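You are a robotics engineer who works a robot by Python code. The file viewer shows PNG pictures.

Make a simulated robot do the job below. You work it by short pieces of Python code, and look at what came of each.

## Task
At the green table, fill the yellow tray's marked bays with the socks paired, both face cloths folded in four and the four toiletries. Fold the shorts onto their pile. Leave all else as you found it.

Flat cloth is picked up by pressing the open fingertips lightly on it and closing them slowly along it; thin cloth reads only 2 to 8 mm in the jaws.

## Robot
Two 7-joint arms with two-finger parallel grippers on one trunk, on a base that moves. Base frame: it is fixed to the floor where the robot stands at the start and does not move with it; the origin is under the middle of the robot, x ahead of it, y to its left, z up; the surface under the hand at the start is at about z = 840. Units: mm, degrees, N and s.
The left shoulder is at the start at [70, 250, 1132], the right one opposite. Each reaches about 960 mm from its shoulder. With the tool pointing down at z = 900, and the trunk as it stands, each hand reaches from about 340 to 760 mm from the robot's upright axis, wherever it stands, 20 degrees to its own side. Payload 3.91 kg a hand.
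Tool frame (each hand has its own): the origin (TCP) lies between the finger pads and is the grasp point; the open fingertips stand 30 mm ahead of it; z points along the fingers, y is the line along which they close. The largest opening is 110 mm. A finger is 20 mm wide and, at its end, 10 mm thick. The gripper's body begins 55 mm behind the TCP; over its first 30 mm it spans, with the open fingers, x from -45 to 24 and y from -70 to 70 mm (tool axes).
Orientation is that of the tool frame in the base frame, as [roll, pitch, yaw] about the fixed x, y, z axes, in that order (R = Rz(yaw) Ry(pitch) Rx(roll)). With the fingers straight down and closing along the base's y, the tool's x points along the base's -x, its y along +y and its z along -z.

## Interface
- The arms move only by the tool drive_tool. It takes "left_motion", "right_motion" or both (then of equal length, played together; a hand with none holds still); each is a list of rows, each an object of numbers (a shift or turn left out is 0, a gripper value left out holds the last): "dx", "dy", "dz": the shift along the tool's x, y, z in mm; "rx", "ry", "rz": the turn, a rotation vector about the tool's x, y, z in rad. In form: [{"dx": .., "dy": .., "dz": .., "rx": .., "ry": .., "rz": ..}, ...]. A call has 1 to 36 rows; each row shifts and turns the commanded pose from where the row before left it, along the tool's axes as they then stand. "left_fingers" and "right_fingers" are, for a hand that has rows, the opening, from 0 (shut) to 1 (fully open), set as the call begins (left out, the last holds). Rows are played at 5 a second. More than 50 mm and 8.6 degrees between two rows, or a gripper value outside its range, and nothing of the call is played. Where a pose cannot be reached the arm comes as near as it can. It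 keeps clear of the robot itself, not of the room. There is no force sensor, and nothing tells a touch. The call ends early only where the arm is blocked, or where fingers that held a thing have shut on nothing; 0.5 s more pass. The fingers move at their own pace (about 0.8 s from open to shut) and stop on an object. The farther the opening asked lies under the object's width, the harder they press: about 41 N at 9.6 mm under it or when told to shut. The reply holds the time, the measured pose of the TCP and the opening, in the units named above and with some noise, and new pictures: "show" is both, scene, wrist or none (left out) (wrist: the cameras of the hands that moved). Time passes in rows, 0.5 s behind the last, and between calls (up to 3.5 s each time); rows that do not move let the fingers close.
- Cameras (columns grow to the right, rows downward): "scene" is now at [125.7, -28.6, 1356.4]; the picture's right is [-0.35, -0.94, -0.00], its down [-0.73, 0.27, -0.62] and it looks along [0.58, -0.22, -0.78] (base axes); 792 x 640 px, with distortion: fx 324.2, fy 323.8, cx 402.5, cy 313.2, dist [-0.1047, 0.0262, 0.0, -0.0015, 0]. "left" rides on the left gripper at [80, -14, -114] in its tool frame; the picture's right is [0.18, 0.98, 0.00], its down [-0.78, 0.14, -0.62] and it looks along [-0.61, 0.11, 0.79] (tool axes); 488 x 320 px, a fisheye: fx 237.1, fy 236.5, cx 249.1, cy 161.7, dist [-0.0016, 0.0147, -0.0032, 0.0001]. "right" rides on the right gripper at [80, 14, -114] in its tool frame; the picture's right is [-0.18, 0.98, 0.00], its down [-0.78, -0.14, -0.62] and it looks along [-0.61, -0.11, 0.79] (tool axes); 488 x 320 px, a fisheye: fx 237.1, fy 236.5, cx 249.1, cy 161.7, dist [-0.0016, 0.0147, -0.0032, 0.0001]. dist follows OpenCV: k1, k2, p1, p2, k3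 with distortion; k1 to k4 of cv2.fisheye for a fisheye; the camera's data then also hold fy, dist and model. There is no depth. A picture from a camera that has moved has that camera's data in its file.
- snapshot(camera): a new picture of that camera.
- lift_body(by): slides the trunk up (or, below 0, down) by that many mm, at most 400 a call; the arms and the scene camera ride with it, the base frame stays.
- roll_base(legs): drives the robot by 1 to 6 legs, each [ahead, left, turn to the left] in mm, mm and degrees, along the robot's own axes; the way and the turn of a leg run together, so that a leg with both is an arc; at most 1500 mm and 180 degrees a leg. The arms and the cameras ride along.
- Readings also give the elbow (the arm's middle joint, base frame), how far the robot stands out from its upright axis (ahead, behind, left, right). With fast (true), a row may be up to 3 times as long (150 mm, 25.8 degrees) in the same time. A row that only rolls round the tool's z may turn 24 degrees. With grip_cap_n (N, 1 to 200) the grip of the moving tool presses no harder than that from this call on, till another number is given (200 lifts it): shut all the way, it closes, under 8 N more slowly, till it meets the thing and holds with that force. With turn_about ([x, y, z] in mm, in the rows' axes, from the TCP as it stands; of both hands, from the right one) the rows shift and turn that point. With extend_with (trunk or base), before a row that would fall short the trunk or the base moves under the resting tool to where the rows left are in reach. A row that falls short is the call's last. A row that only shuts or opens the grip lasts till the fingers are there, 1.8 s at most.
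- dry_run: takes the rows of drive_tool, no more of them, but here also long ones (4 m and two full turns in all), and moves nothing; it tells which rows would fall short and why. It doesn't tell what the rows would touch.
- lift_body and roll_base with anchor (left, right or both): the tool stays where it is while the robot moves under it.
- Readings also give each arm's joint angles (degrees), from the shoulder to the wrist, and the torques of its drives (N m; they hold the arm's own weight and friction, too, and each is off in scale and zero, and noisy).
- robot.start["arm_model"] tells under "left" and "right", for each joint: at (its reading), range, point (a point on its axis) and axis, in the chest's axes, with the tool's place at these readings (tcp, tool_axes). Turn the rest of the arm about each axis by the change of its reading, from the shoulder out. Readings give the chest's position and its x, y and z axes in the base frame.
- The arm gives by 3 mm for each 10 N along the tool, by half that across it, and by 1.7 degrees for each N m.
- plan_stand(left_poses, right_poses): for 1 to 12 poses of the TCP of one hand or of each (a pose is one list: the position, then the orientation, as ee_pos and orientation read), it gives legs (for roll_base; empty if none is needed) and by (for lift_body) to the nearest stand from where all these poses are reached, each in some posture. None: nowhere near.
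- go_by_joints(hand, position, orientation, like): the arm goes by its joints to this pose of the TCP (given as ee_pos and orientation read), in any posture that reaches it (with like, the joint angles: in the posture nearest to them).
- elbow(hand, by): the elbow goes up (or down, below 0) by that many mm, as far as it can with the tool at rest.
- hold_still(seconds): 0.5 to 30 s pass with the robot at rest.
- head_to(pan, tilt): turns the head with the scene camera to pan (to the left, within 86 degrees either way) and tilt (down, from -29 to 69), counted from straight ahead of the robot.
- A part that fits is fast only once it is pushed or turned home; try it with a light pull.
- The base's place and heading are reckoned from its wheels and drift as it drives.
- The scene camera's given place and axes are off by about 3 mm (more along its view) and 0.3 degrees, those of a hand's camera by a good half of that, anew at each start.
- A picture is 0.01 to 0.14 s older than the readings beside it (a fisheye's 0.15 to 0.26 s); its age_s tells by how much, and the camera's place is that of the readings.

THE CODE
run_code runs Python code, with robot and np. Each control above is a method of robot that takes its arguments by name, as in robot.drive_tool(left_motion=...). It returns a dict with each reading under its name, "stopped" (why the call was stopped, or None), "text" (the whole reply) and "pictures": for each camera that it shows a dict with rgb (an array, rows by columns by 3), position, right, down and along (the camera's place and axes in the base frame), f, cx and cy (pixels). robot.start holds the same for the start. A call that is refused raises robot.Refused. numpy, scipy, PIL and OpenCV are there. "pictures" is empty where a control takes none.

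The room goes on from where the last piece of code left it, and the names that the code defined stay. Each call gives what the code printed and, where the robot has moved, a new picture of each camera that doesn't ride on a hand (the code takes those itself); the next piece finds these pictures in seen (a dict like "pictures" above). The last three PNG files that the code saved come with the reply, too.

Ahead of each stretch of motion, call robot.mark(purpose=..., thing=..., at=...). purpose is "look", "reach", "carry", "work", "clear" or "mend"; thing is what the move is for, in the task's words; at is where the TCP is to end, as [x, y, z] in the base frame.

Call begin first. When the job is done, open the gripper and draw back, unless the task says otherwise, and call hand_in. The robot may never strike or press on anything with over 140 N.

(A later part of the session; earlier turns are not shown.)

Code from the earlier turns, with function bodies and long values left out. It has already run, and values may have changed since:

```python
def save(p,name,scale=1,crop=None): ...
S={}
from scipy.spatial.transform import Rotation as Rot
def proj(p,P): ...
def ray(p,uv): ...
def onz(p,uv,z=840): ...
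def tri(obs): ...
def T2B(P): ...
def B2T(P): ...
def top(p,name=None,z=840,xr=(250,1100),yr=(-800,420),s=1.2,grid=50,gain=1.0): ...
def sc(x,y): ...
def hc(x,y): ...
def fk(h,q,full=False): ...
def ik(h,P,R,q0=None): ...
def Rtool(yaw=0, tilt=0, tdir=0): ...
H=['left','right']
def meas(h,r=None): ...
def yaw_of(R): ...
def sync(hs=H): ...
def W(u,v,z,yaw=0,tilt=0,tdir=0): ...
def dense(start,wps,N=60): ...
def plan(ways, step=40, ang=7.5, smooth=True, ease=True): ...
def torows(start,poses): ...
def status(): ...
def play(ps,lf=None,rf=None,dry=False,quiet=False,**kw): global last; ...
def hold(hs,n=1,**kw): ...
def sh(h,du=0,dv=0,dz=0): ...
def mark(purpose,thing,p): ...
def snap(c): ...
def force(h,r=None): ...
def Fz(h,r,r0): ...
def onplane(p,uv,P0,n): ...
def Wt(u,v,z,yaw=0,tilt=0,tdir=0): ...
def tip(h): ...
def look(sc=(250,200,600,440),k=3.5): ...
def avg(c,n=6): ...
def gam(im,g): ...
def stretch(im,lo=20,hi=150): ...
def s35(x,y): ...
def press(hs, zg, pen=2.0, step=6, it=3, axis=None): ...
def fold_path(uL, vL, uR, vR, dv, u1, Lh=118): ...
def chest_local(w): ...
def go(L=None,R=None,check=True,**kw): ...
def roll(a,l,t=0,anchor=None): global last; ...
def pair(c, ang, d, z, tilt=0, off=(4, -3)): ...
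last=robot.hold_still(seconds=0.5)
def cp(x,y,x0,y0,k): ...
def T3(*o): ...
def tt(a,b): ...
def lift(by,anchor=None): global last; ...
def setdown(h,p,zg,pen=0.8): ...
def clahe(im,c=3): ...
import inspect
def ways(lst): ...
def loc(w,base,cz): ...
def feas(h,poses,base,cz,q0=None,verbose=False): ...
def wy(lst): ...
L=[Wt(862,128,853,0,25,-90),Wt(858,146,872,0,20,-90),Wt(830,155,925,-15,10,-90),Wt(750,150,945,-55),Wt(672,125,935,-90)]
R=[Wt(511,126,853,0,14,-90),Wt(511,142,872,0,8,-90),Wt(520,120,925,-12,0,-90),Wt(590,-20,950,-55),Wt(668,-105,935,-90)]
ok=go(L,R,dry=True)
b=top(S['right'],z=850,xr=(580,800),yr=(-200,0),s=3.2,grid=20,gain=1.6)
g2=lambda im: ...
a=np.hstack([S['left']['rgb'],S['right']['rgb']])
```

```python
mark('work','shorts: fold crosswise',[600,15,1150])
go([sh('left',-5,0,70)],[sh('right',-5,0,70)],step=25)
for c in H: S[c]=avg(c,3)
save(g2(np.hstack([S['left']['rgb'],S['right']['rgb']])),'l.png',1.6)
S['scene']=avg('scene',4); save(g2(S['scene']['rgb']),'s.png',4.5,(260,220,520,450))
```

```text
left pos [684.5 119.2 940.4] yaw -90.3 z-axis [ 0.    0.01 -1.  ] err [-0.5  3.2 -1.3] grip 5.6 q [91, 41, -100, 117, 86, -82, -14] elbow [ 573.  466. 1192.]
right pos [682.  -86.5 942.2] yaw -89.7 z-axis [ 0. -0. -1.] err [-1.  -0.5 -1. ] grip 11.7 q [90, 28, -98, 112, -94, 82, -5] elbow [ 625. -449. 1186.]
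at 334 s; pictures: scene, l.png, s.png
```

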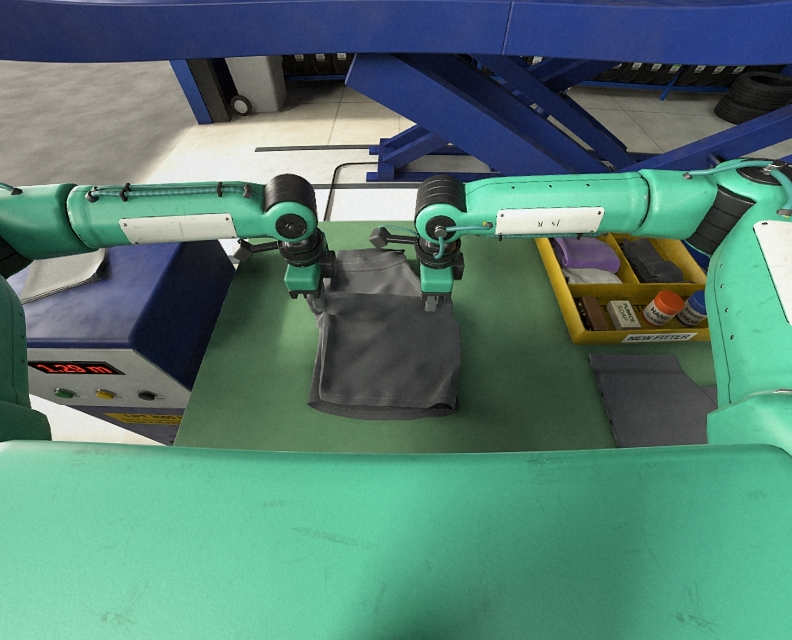

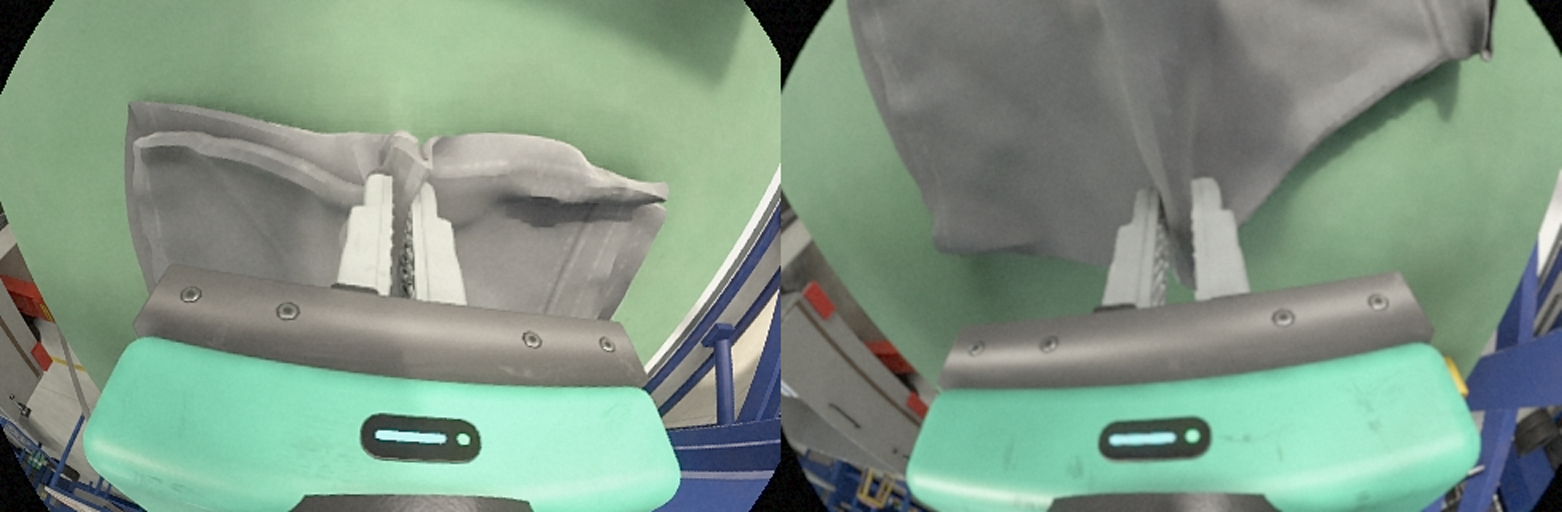

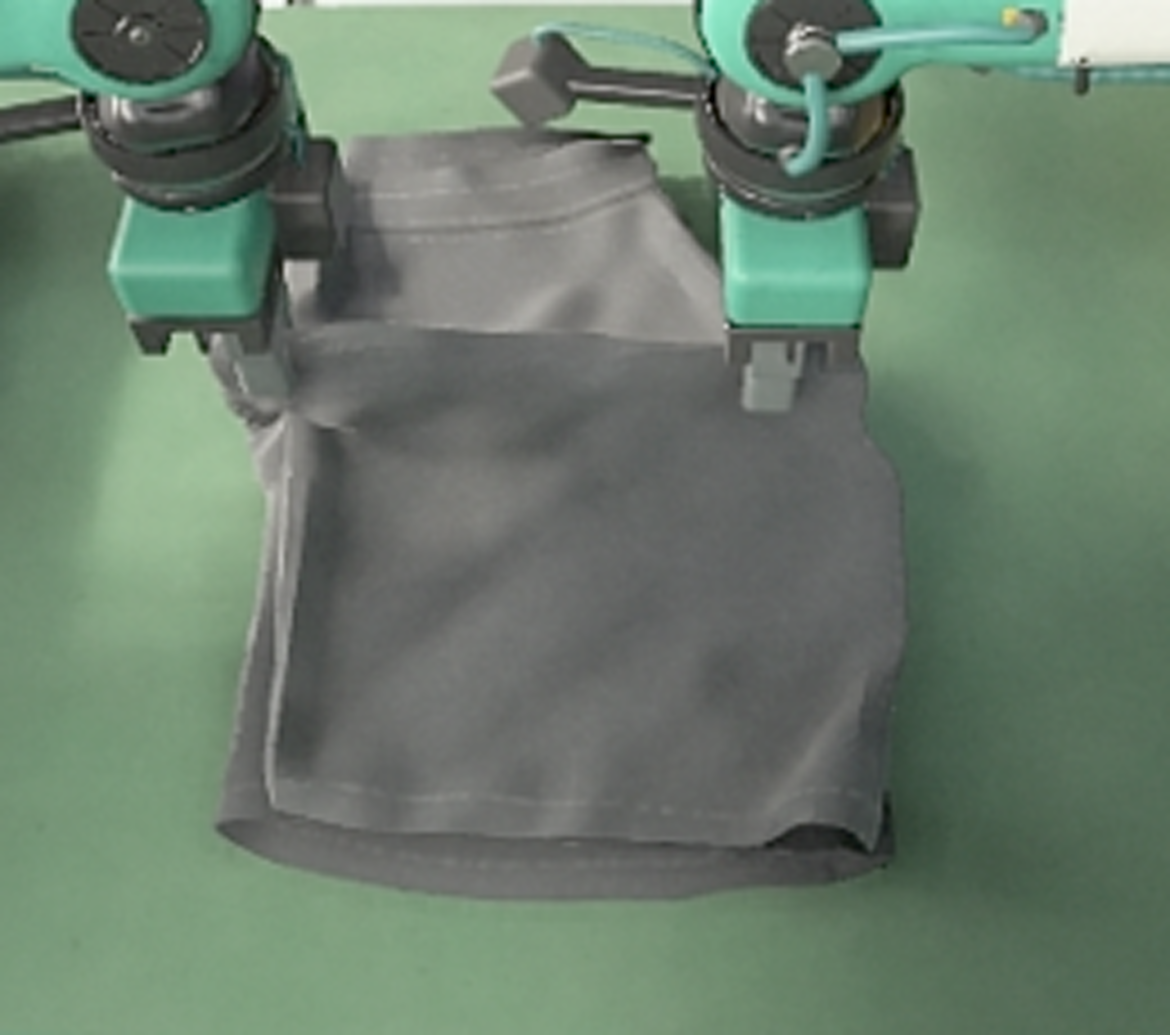

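```python
tr=[(585,1120,0),(585,1070,3),(480,965,15),(375,858,30),(345,870,25)]
for base in [(-60,-420,0),(-100,-420,0),(-40,-330,-20),(-20,-300,-25),(-80,-330,-15),(-60,-480,0)]:
  for cz in [1187,1290]:
    o=[]
    for h,v in (('left',-450),('right',-654)):
        e,m,q=feas(h,[Wt(u,v,z,-90,t,0) for u,z,t in tr],base,cz); 
        pts=fk(h,q,True)[2]; Rc=Rot.from_euler('z',base[2],degrees=True).as_matrix()
        o+=[round(e),round(m),(Rc@pts[3]+[base[0],base[1],cz]).round()]
    print(base,cz,o)
go([sh('left',-10,0,110),sh('left',-35,0,215)],[sh('right',-10,0,110),sh('right',-35,0,215)],step=30)
for c in H: S[c]=avg(c,4)
save(g2(np.hstack([S['left']['rgb'],S['right']['rgb']])),'l.png',1.6)
S['scene']=avg('scene',4); save(g2(S['scene']['rgb']),'s.png',4,(230,150,540,400))
```

```text
(-60, -420, 0) 1187 [0, 17, array([ 400., -119., 1137.]), 24, 8, array([  176., -1008.,  1061.])]
(-60, -420, 0) 1290 [0, 24, array([ 382., -118., 1162.]), 3, 3, array([ 221., -996., 1209.])]
(-100, -420, 0) 1187 [0, 16, array([ 358., -103., 1137.]), 0, 9, array([  168., -1010.,  1134.])]
(-100, -420, 0) 1290 [0, 24, array([ 342., -105., 1167.]), 0, 6, array([ 170., -997., 1186.])]
(-40, -330, -20) 1187 [0, 17, array([ 500., -188., 1146.]), 0, 15, array([  53., -963., 1121.])]
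(-40, -330, -20) 1290 [0, 21, array([ 484., -180., 1166.]), 0, 12, array([  54., -950., 1173.])]
(-20, -300, -25) 1187 [0, 16, array([ 527., -218., 1150.]), 0, 15, array([  19., -939., 1120.])]
(-20, -300, -25) 1290 [0, 19, array([ 512., -207., 1167.]), 0, 14, array([  21., -926., 1173.])]
(-80, -330, -15) 1187 [0, 17, array([ 445., -146., 1148.]), 0, 15, array([  50., -961., 1129.])]
(-80, -330, -15) 1290 [0, 25, array([ 430., -144., 1174.]), 0, 13, array([  54., -948., 1181.])]
(-60, -480, 0) 1187 [0, 16, array([ 384., -110., 1125.]), 15, 8, array([  247., -1016.,  1048.])]
(-60, -480, 0) 1290 [0, 24, array([ 363., -108., 1154.]), 0, 3, array([  260., -1011.,  1164.])]
left pos [ 649.2  117.6 1155.2] yaw -90.1 z-axis [ 0.    0.01 -1.  ] err [-0.8  1.6 -1.5] grip 5.6 q [110, 42, -87, 118, 111, -97, -12] elbow [ 551.  470. 1296.]
right pos [ 647.2  -85.9 1156.3] yaw -90.2 z-axis [-0.   -0.01 -1.  ] err [-0.8  0.1 -1.9] grip 11.7 q [108, 28, -84, 113, -70, 97, -2] elbow [ 607. -450. 1300.]
at 338 s; pictures: scene, l.png, s.png
```

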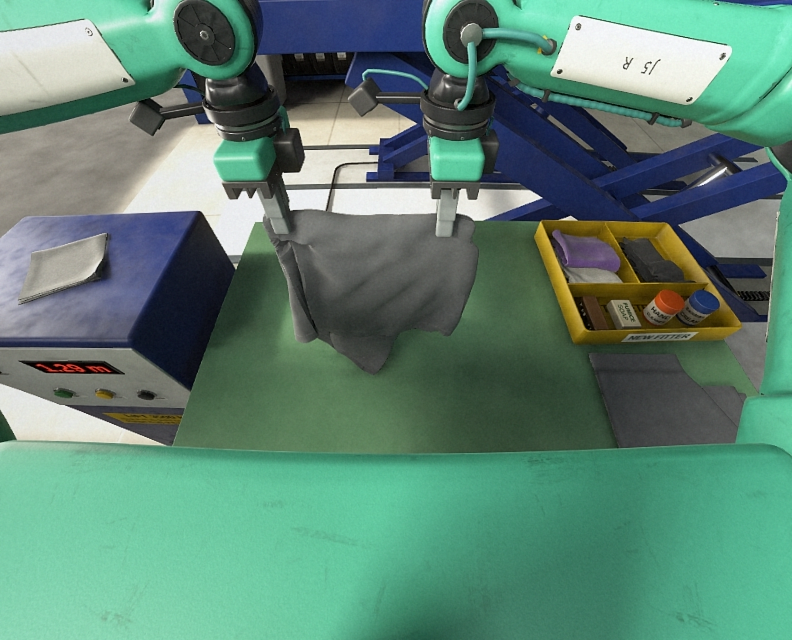

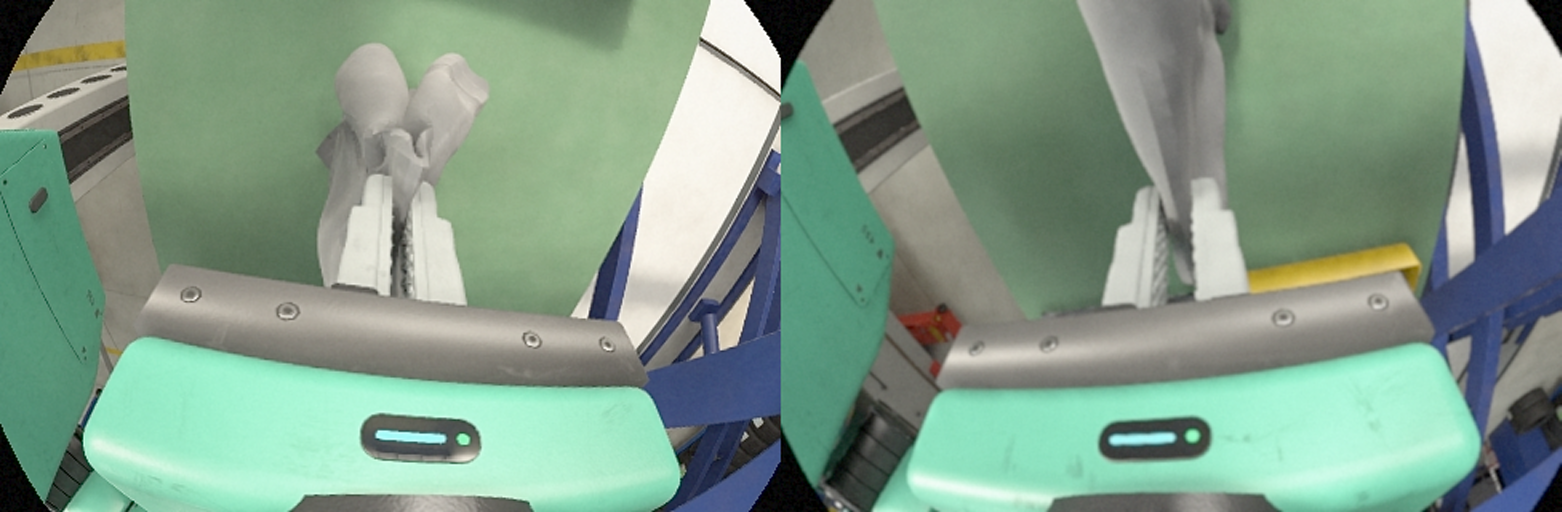

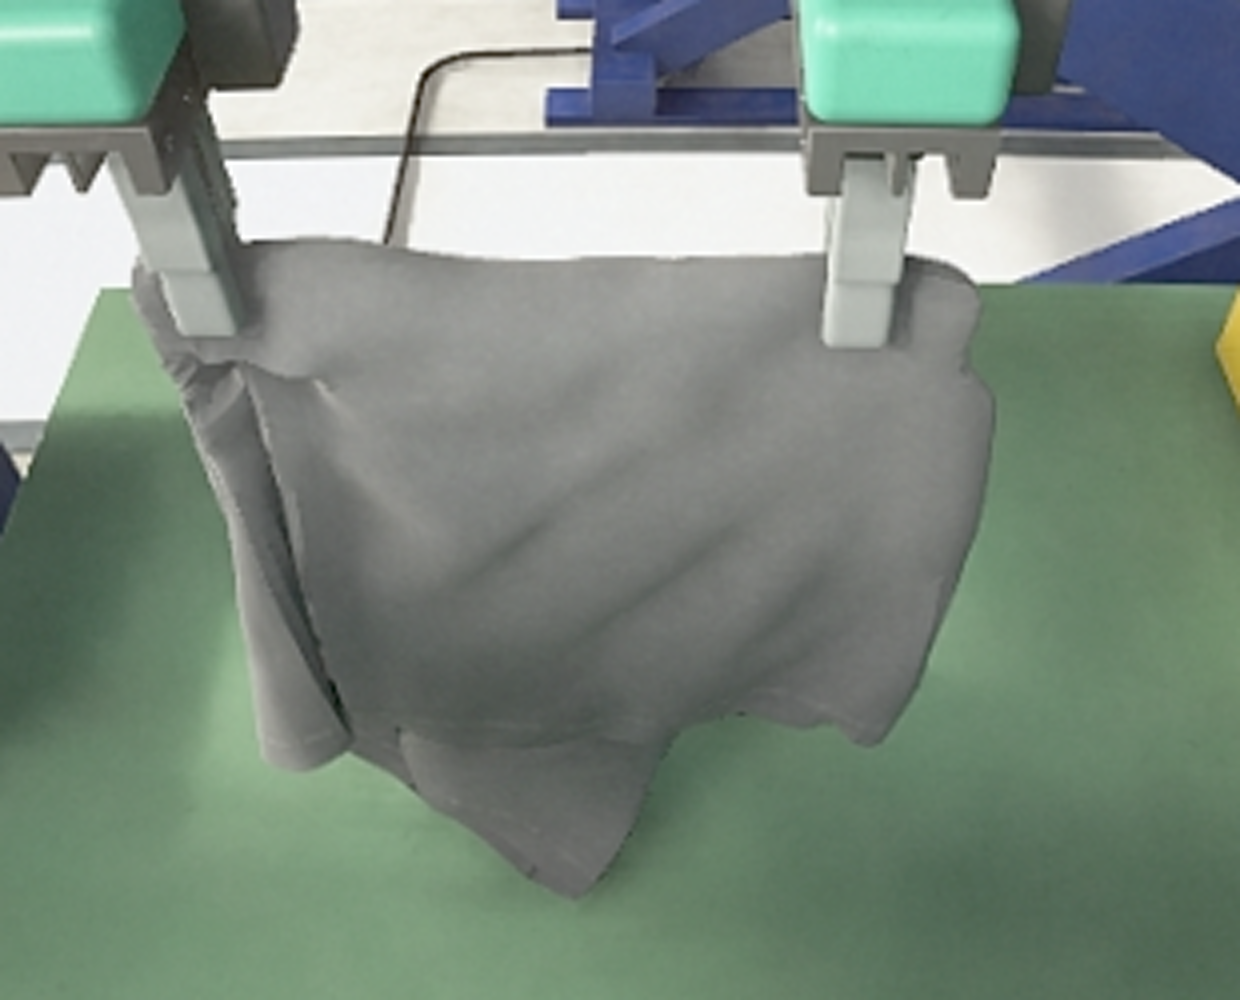

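```python
for c in ['left','right','scene']: S[c]=avg(c,12)
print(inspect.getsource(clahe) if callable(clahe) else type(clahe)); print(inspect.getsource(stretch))
def enh(im,lo=40,hi=190): return np.clip((im.astype(float)-lo)/(hi-lo)*255,0,255).astype(np.uint8)
save(enh(S['scene']['rgb'],40,150),'s.png',5.5,(250,195,490,385))
save(np.hstack([enh(S['left']['rgb'][10:200,170:330],50,200),enh(S['right']['rgb'][0:190,160:320],40,170)]),'l.png',4.8)
X,e=tri([(S['scene'],np.array([374.5,373.7])),(S['left'],np.array([198.,95.]))]); print(B2T(X).round(),e)
print(B2T(onz(S['scene'],np.array([[374.5,373.7]]),842)).round())
```

```text
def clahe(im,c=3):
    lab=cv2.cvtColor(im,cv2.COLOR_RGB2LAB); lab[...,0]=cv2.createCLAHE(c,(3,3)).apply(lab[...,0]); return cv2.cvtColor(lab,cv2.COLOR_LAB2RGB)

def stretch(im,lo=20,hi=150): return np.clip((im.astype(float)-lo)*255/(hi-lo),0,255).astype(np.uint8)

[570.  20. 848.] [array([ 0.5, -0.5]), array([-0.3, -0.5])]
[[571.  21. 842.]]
at 339 s; pictures: s.png, l.png
```

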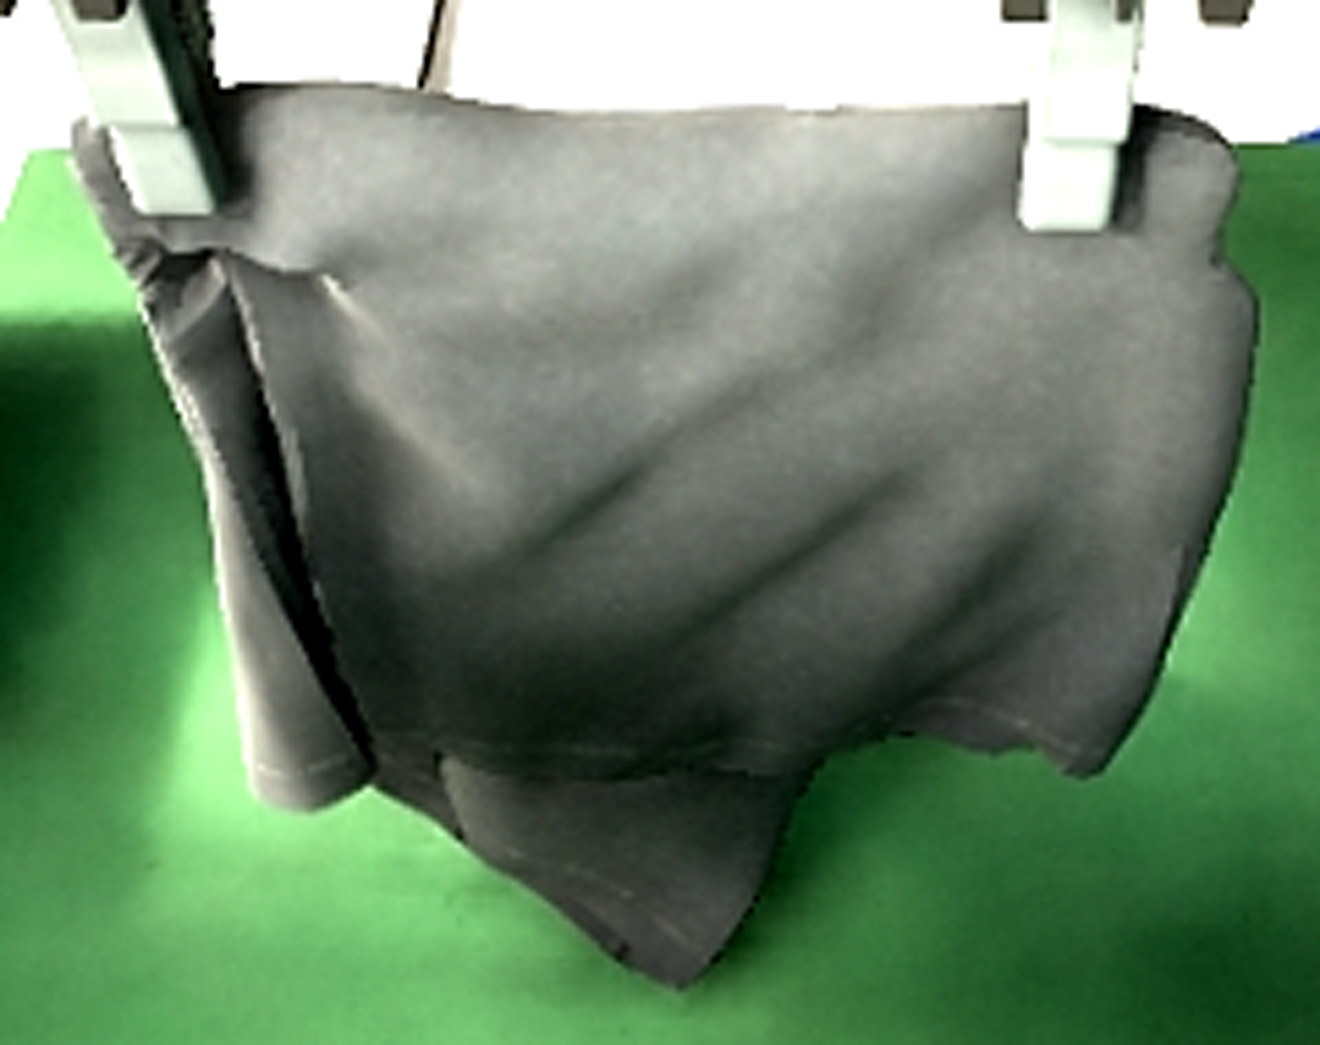

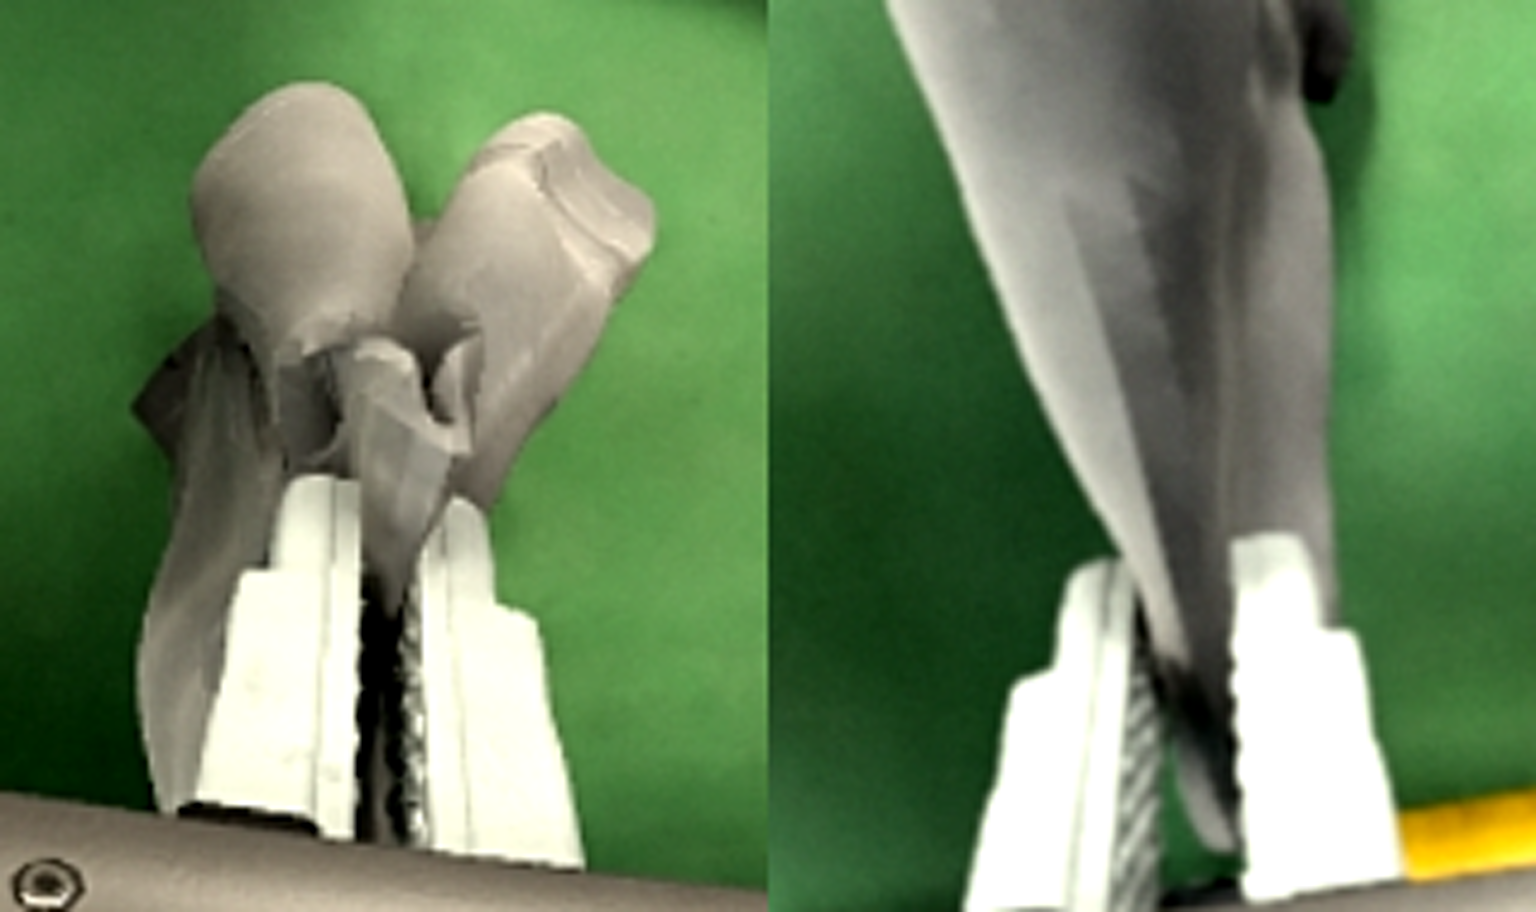

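```python
vl,vr=-36,-238
def wy(lst): return [Wt(u,v,z,-90,t,0) for u,v,z,t in lst],[Wt(u-2,v-202,z,-90,t,0) for u,v,z,t in lst]
L1,R1=wy([(740,70,1170,6),(945,-36,1170,16)])
L2,R2=wy([(925,-36,1115,17),(885,-36,1060,19),(785,-36,960,23),(680,-36,858,26)])
if go(L1+L2,R1+R2,dry=True):
    mark('mend','shorts: lay down to refold',[668,-137,885])
    go(L1,R1,step=36,quiet=True)
    go(L2,R2,step=28)
    for c in H: S[c]=avg(c,4)
    save(g2(np.hstack([S['left']['rgb'],S['right']['rgb']])),'l.png',1.6)
```

```text
20 rows: every row is in reach
left pos [666.  -32.3 883.1] yaw -90.3 z-axis [ 0.44  0.01 -0.9 ] err [-0.9  3.7 -1.9] grip 5.6 q [89, 16, -111, 119, 53, -80, 21] elbow [ 648.  311. 1174.]
right pos [ 664.7 -239.7  884.3] yaw -89.8 z-axis [ 0.43 -0.   -0.9 ] err [-0.1 -1.7 -0.7] grip 8.8 q [81, 54, -105, 133, -136, 76, -2] elbow [ 511. -592. 1142.]
at 346 s; pictures: scene, l.png
```

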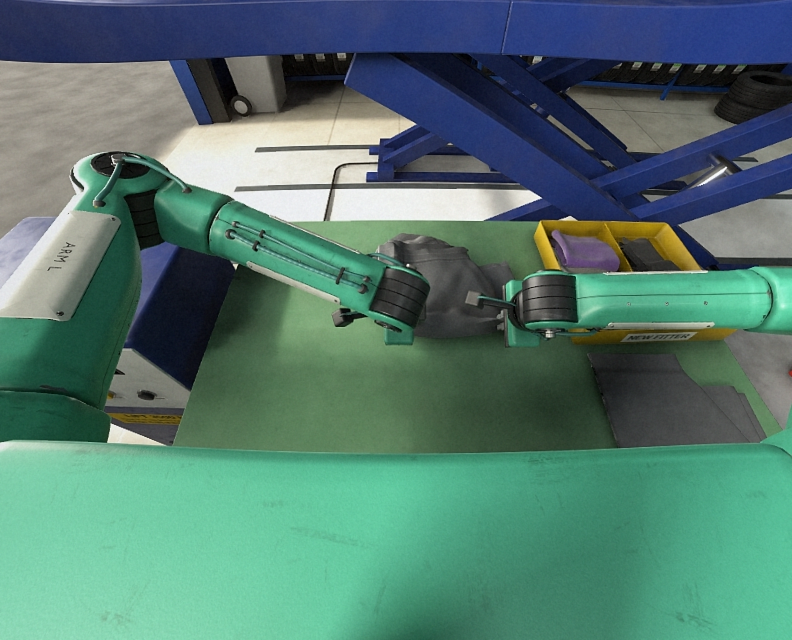

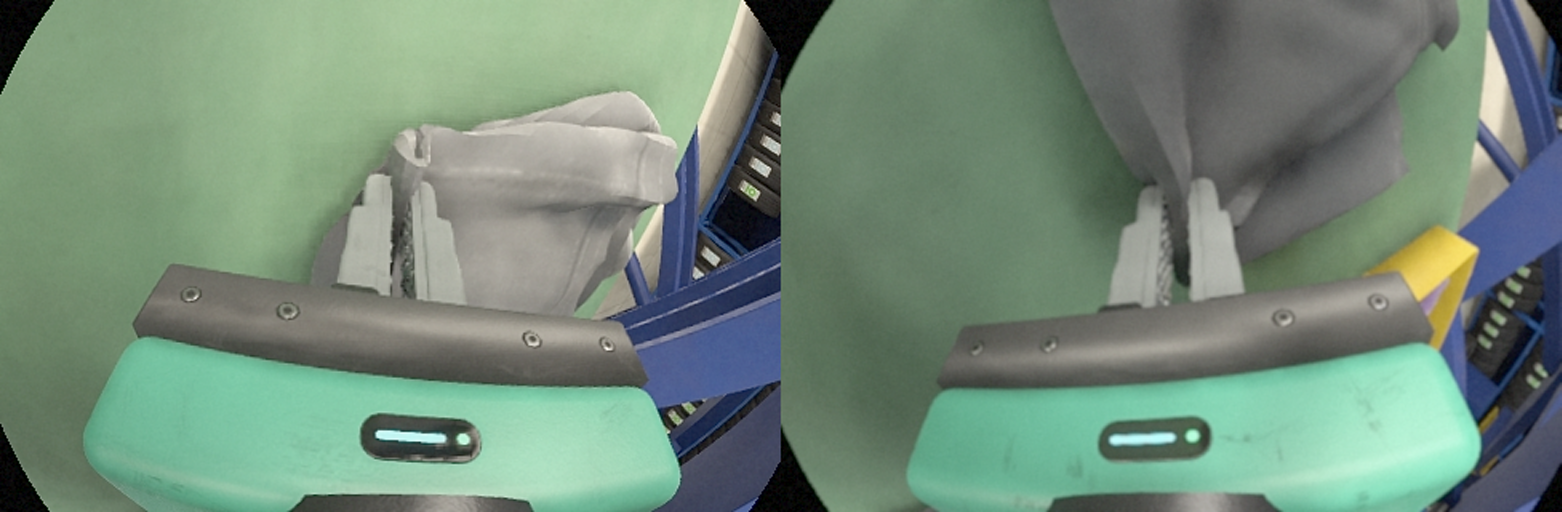

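```python
mark('clear','shorts',[720,40,1000])
hold(H,2,lf=24,rf=24,quiet=True)
L,R=wy([(660,-36,862,24),(645,-30,900,16)])
L+=[Wt(680,25,955,-65,5,0),Wt(760,60,975,-35)]
R+=[Wt(660,-260,950,-70,5,0),Wt(700,-290,975,-55)]
go(L,R,step=34,ang=8)
S['scene']=avg('scene',8)
top(S['scene'],'t.png',z=865,xr=(600,1020),yr=(-330,130),s=2.4,gain=1.5)
for c in H: S[c]=avg(c,4)
save(g2(np.hstack([S['left']['rgb'],S['right']['rgb']])),'l.png',1.6)
```

```text
left pos [ 759.4   62.5 1004.3] yaw -35.4 z-axis [-0.    0.01 -1.  ] err [-0.6  2.5 -0.7] grip 23.6 q [95, 30, -95, 101, 94, -87, 35] elbow [ 613.  404. 1217.]
right pos [ 699.4 -290.5 1004.7] yaw -54.9 z-axis [ 0. -0. -1.] err [-0.6 -0.5 -0.3] grip 23.8 q [96, 56, -96, 118, -88, 88, -64] elbow [ 499. -604. 1211.]
at 350 s; pictures: scene, t.png, l.png
```

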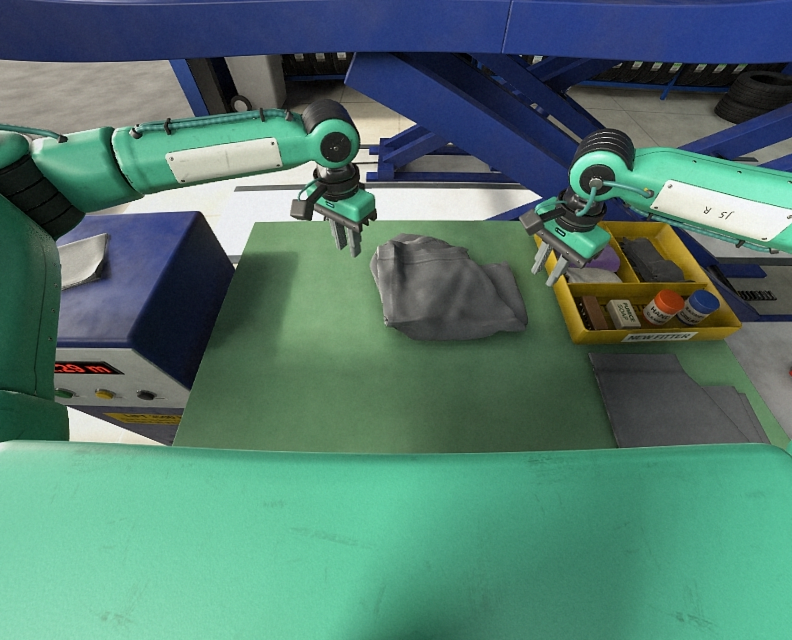

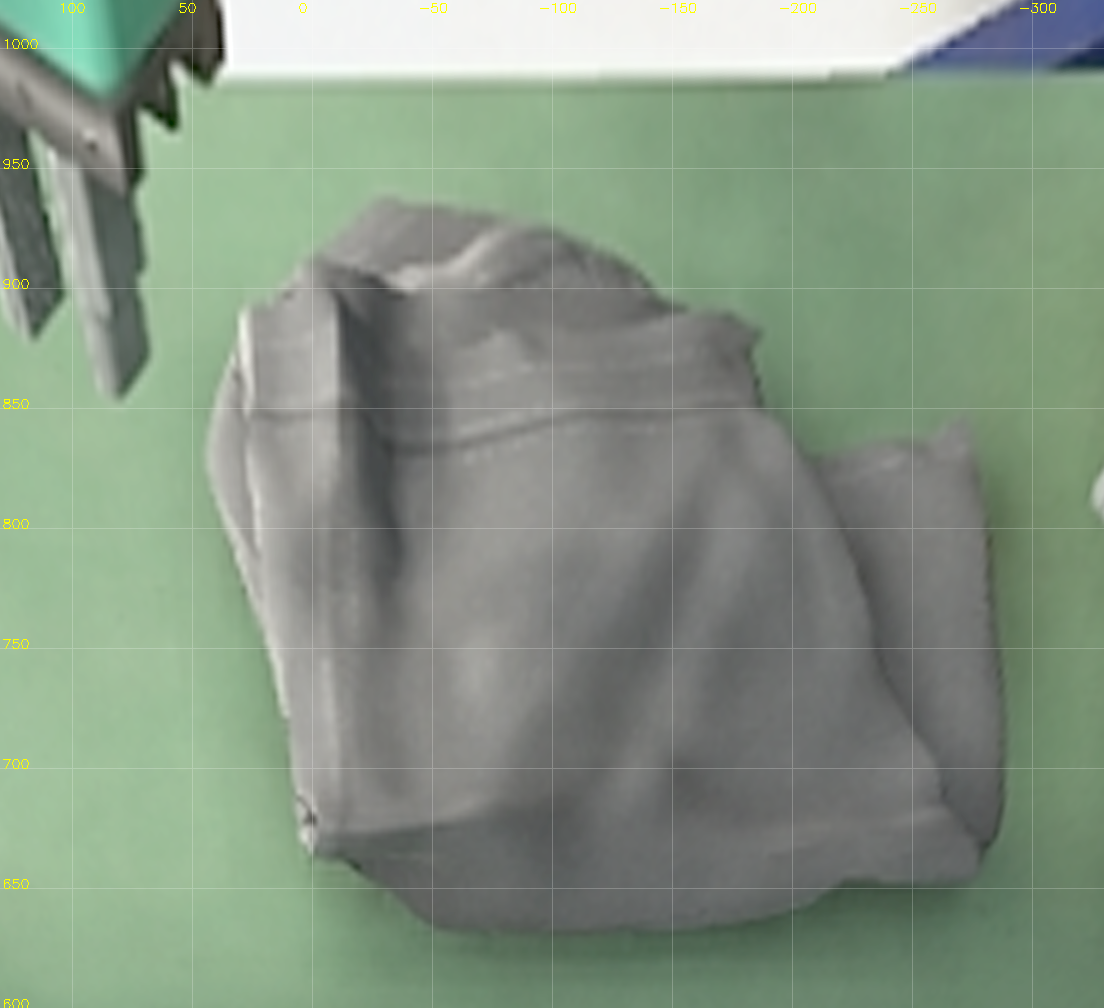

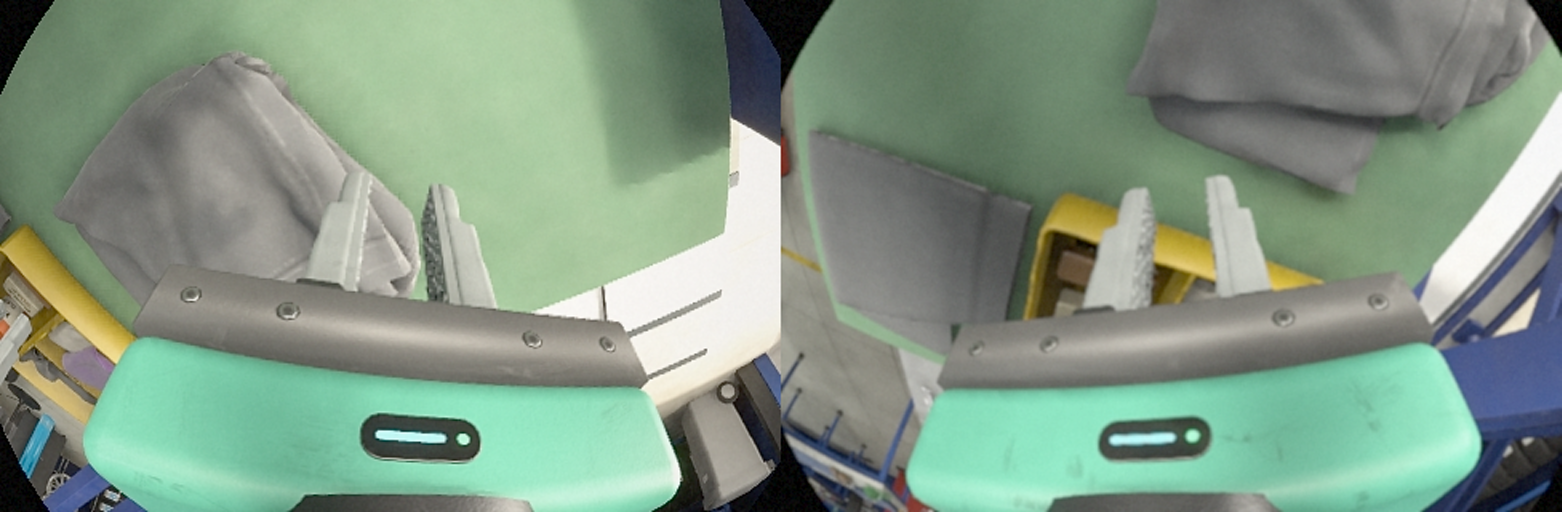

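```python
A1=dict(S)
mark('mend','shorts: waist centre, to reopen them',[830,0,905])
go([Wt(826,8,962,0)],lf=70,step=35,ang=8)
S['left']=avg('left',6); S['scene']=avg('scene',6)
save(np.hstack([stretch(A1['left']['rgb'][20:200,120:300],60,190),stretch(S['left']['rgb'][20:200,160:340],50,190)]),'l.png',4.3)
save(stretch(A1['scene']['rgb'],30,170),'s.png',8,(355,222,495,352))
```

```text
left pos [825.7   9.3 991.2] yaw -0.3 z-axis [-0.    0.01 -1.  ] err [-0.3  1.3 -0.8] grip 69.7 q [94, 19, -96, 84, 94, -86, 64] elbow [ 642.  331. 1212.]
right pos [ 699.5 -291.1 1004.8] yaw -54.9 z-axis [ 0. -0. -1.] err [-0.5 -1.1 -0.2] grip 23.8 q [96, 56, -96, 118, -88, 88, -64] elbow [ 498. -604. 1211.]
at 351 s; pictures: scene, l.png, s.png
```

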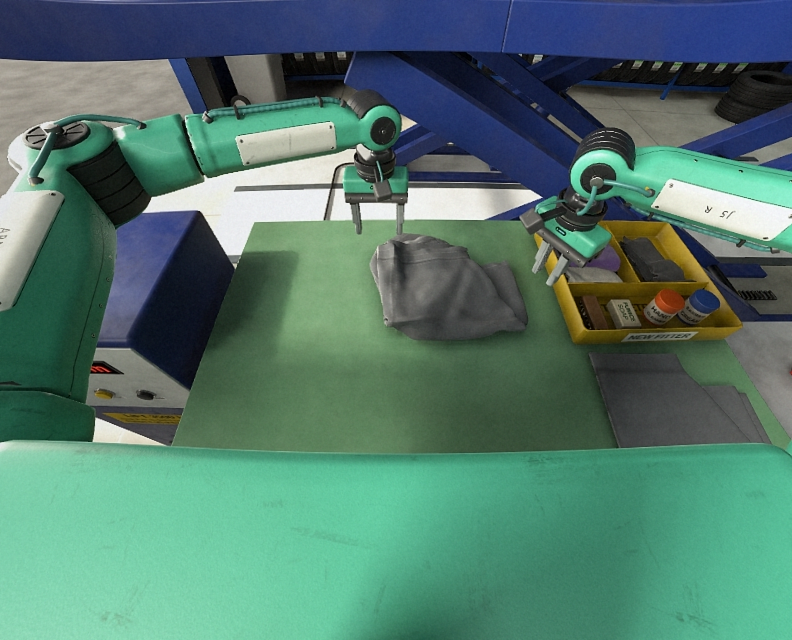

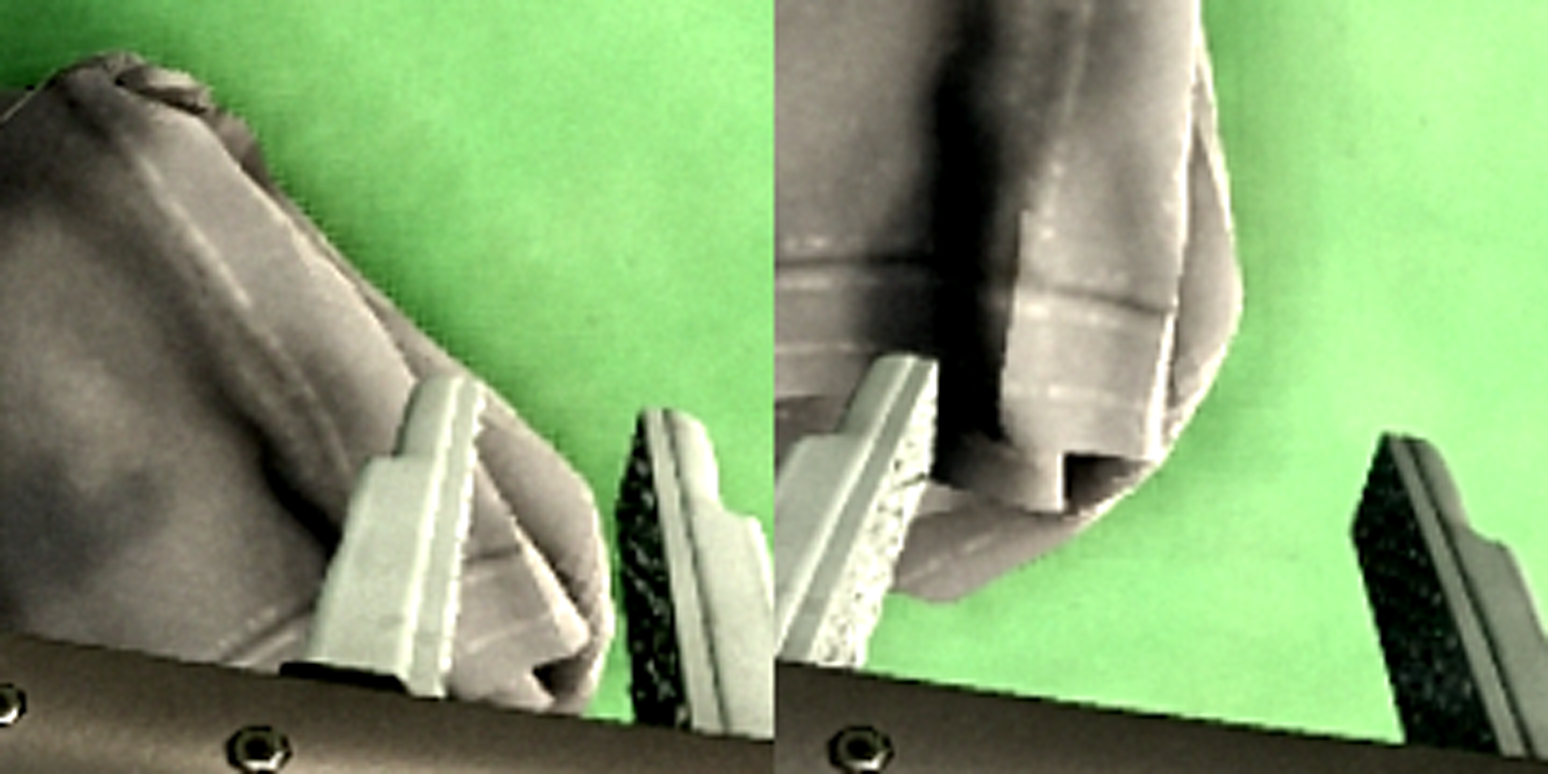

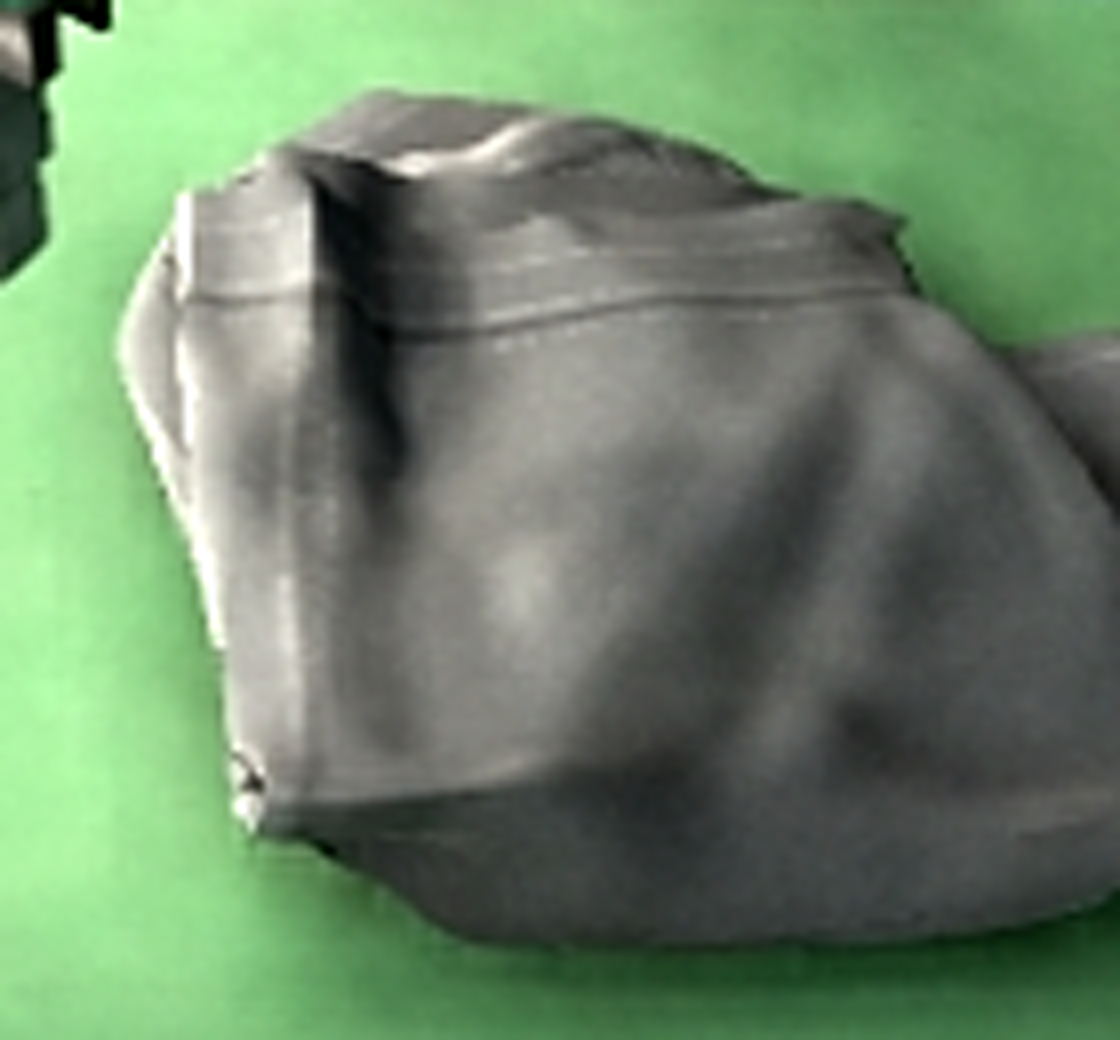

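```python
a=lambda x,y:np.array([120+(x+.5)/4.3-.5,20+(y+.5)/4.3-.5]); b=lambda x,y:np.array([160+(x-774+.5)/4.3-.5,20+(y+.5)/4.3-.5]); s=lambda x,y:np.array([355+(x+.5)/8-.5,222+(y+.5)/8-.5])
for nm,o in [('seam left end',[(A1['left'],a(524,548)),(S['left'],b(1172,313))]),
             ('band corner',[(A1['left'],a(588,640)),(S['left'],b(1160,460))]),
             ('notch',[(A1['left'],a(532,668)),(S['left'],b(1064,455))]),
             ('seam left end+scene',[(A1['left'],a(524,548)),(S['left'],b(1172,313)),(A1['scene'],s(180,300))]),
             ('seam right end',[(S['left'],b(1020,290)),(A1['scene'],s(315,295))]),
             ('seam valley',[(S['left'],b(930,258)),(A1['scene'],s(400,340))]),
             ('lobe',[(A1['left'],a(598,500)),(S['left'],b(1242,300)),(A1['scene'],s(117,345))])]:
    X,e=tri(o); print(nm,B2T(X).round(),e)
```

```text
seam left end [837.  16. 867.] [array([-0.4, -0.4]), array([0.2, 0.7])]
band corner [877.  20. 870.] [array([0.1, 0.1]), array([-0.1, -0.1])]
notch [885.  -5. 861.] [array([-0.4, -0.4]), array([0.2, 0.7])]
seam left end+scene [831.  20. 881.] [array([0.2, 0.8]), array([5.6, 0.6]), array([2.5, 0.3])]
seam right end [827. -17. 889.] [array([ 4.3, -0.3]), array([ 1.9, -0.4])]
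seam valley [828. -40. 871.] [array([ 4.1, -0.8]), array([ 1.8, -0.7])]
lobe [835.  40. 857.] [array([-1.2, -1. ]), array([5.3, 2.9]), array([2.4, 0.3])]
at 351 s; pictures: none, as the robot has not moved
```

```python
r0=last
go([Wt(858,-8,900,0),Wt(862,-11,853,0)],lf=68,step=25)
print(Fz('left',last,r0).round(1))
S['left']=avg('left',4); a=g2(S['left']['rgb'])
hold(['left'],1,lf=0,grip_cap_n=7.5); hold(['left'],2,lf=0,grip_cap_n=35)
go([sh('left',-8,0,55)],step=25)
S['left']=avg('left',4); S['scene']=avg('scene',6)
save(np.hstack([a,g2(S['left']['rgb'])]),'l.png',1.6)
save(stretch(S['scene']['rgb'],20,170),'s.png',6,(340,200,540,360))
```

```text
left pos [861.4  -8.4 881.9] yaw 0.0 z-axis [-0.    0.01 -1.  ] err [-0.6  2.6 -1.1] grip 66.7 q [85, 13, -100, 71, 88, -79, 59] elbow [ 651.  290. 1150.]
right pos [ 699.3 -291.2 1004.7] yaw -55.0 z-axis [ 0. -0. -1.] err [-0.7 -1.2 -0.3] grip 23.8 q [96, 56, -96, 118, -88, 88, -64] elbow [ 498. -604. 1212.]
[ 0.6  1.  -1. ]
left pos [861.9  -8.8 881.5] yaw -0.1 z-axis [ 0.    0.01 -1.  ] err [-0.1  2.2 -1.5] grip 9.1 q [85, 13, -99, 71, 88, -79, 59] elbow [ 651.  290. 1149.]
right pos [ 699.5 -291.2 1004.7] yaw -55.0 z-axis [ 0. -0. -1.] err [-0.5 -1.2 -0.3] grip 23.8 q [96, 56, -96, 118, -88, 88, -64] elbow [ 499. -604. 1212.]
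left pos [861.9  -8.7 881.7] yaw -0.1 z-axis [ 0.    0.01 -1.  ] err [-0.1  2.3 -1.3] grip 8.2 q [85, 13, -99, 71, 88, -79, 59] elbow [ 651.  290. 1150.]
right pos [ 699.5 -291.2 1004.7] yaw -55.0 z-axis [ 0. -0. -1.] err [-0.5 -1.2 -0.3] grip 23.8 q [96, 56, -96, 118, -88, 88, -64] elbow [ 499. -604. 1212.]
left pos [853.3  -8.5 936.1] yaw 0.0 z-axis [ 0.    0.01 -1.  ] err [-0.7  2.5 -1.9] grip 8.1 q [89, 14, -98, 75, 91, -82, 61] elbow [ 650.  300. 1179.]
right pos [ 699.5 -291.2 1004.8] yaw -55.0 z-axis [ 0. -0. -1.] err [-0.5 -1.2 -0.2] grip 23.8 q [96, 56, -96, 118, -88, 88, -64] elbow [ 498. -604. 1212.]
at 359 s; pictures: scene, l.png, s.png
```

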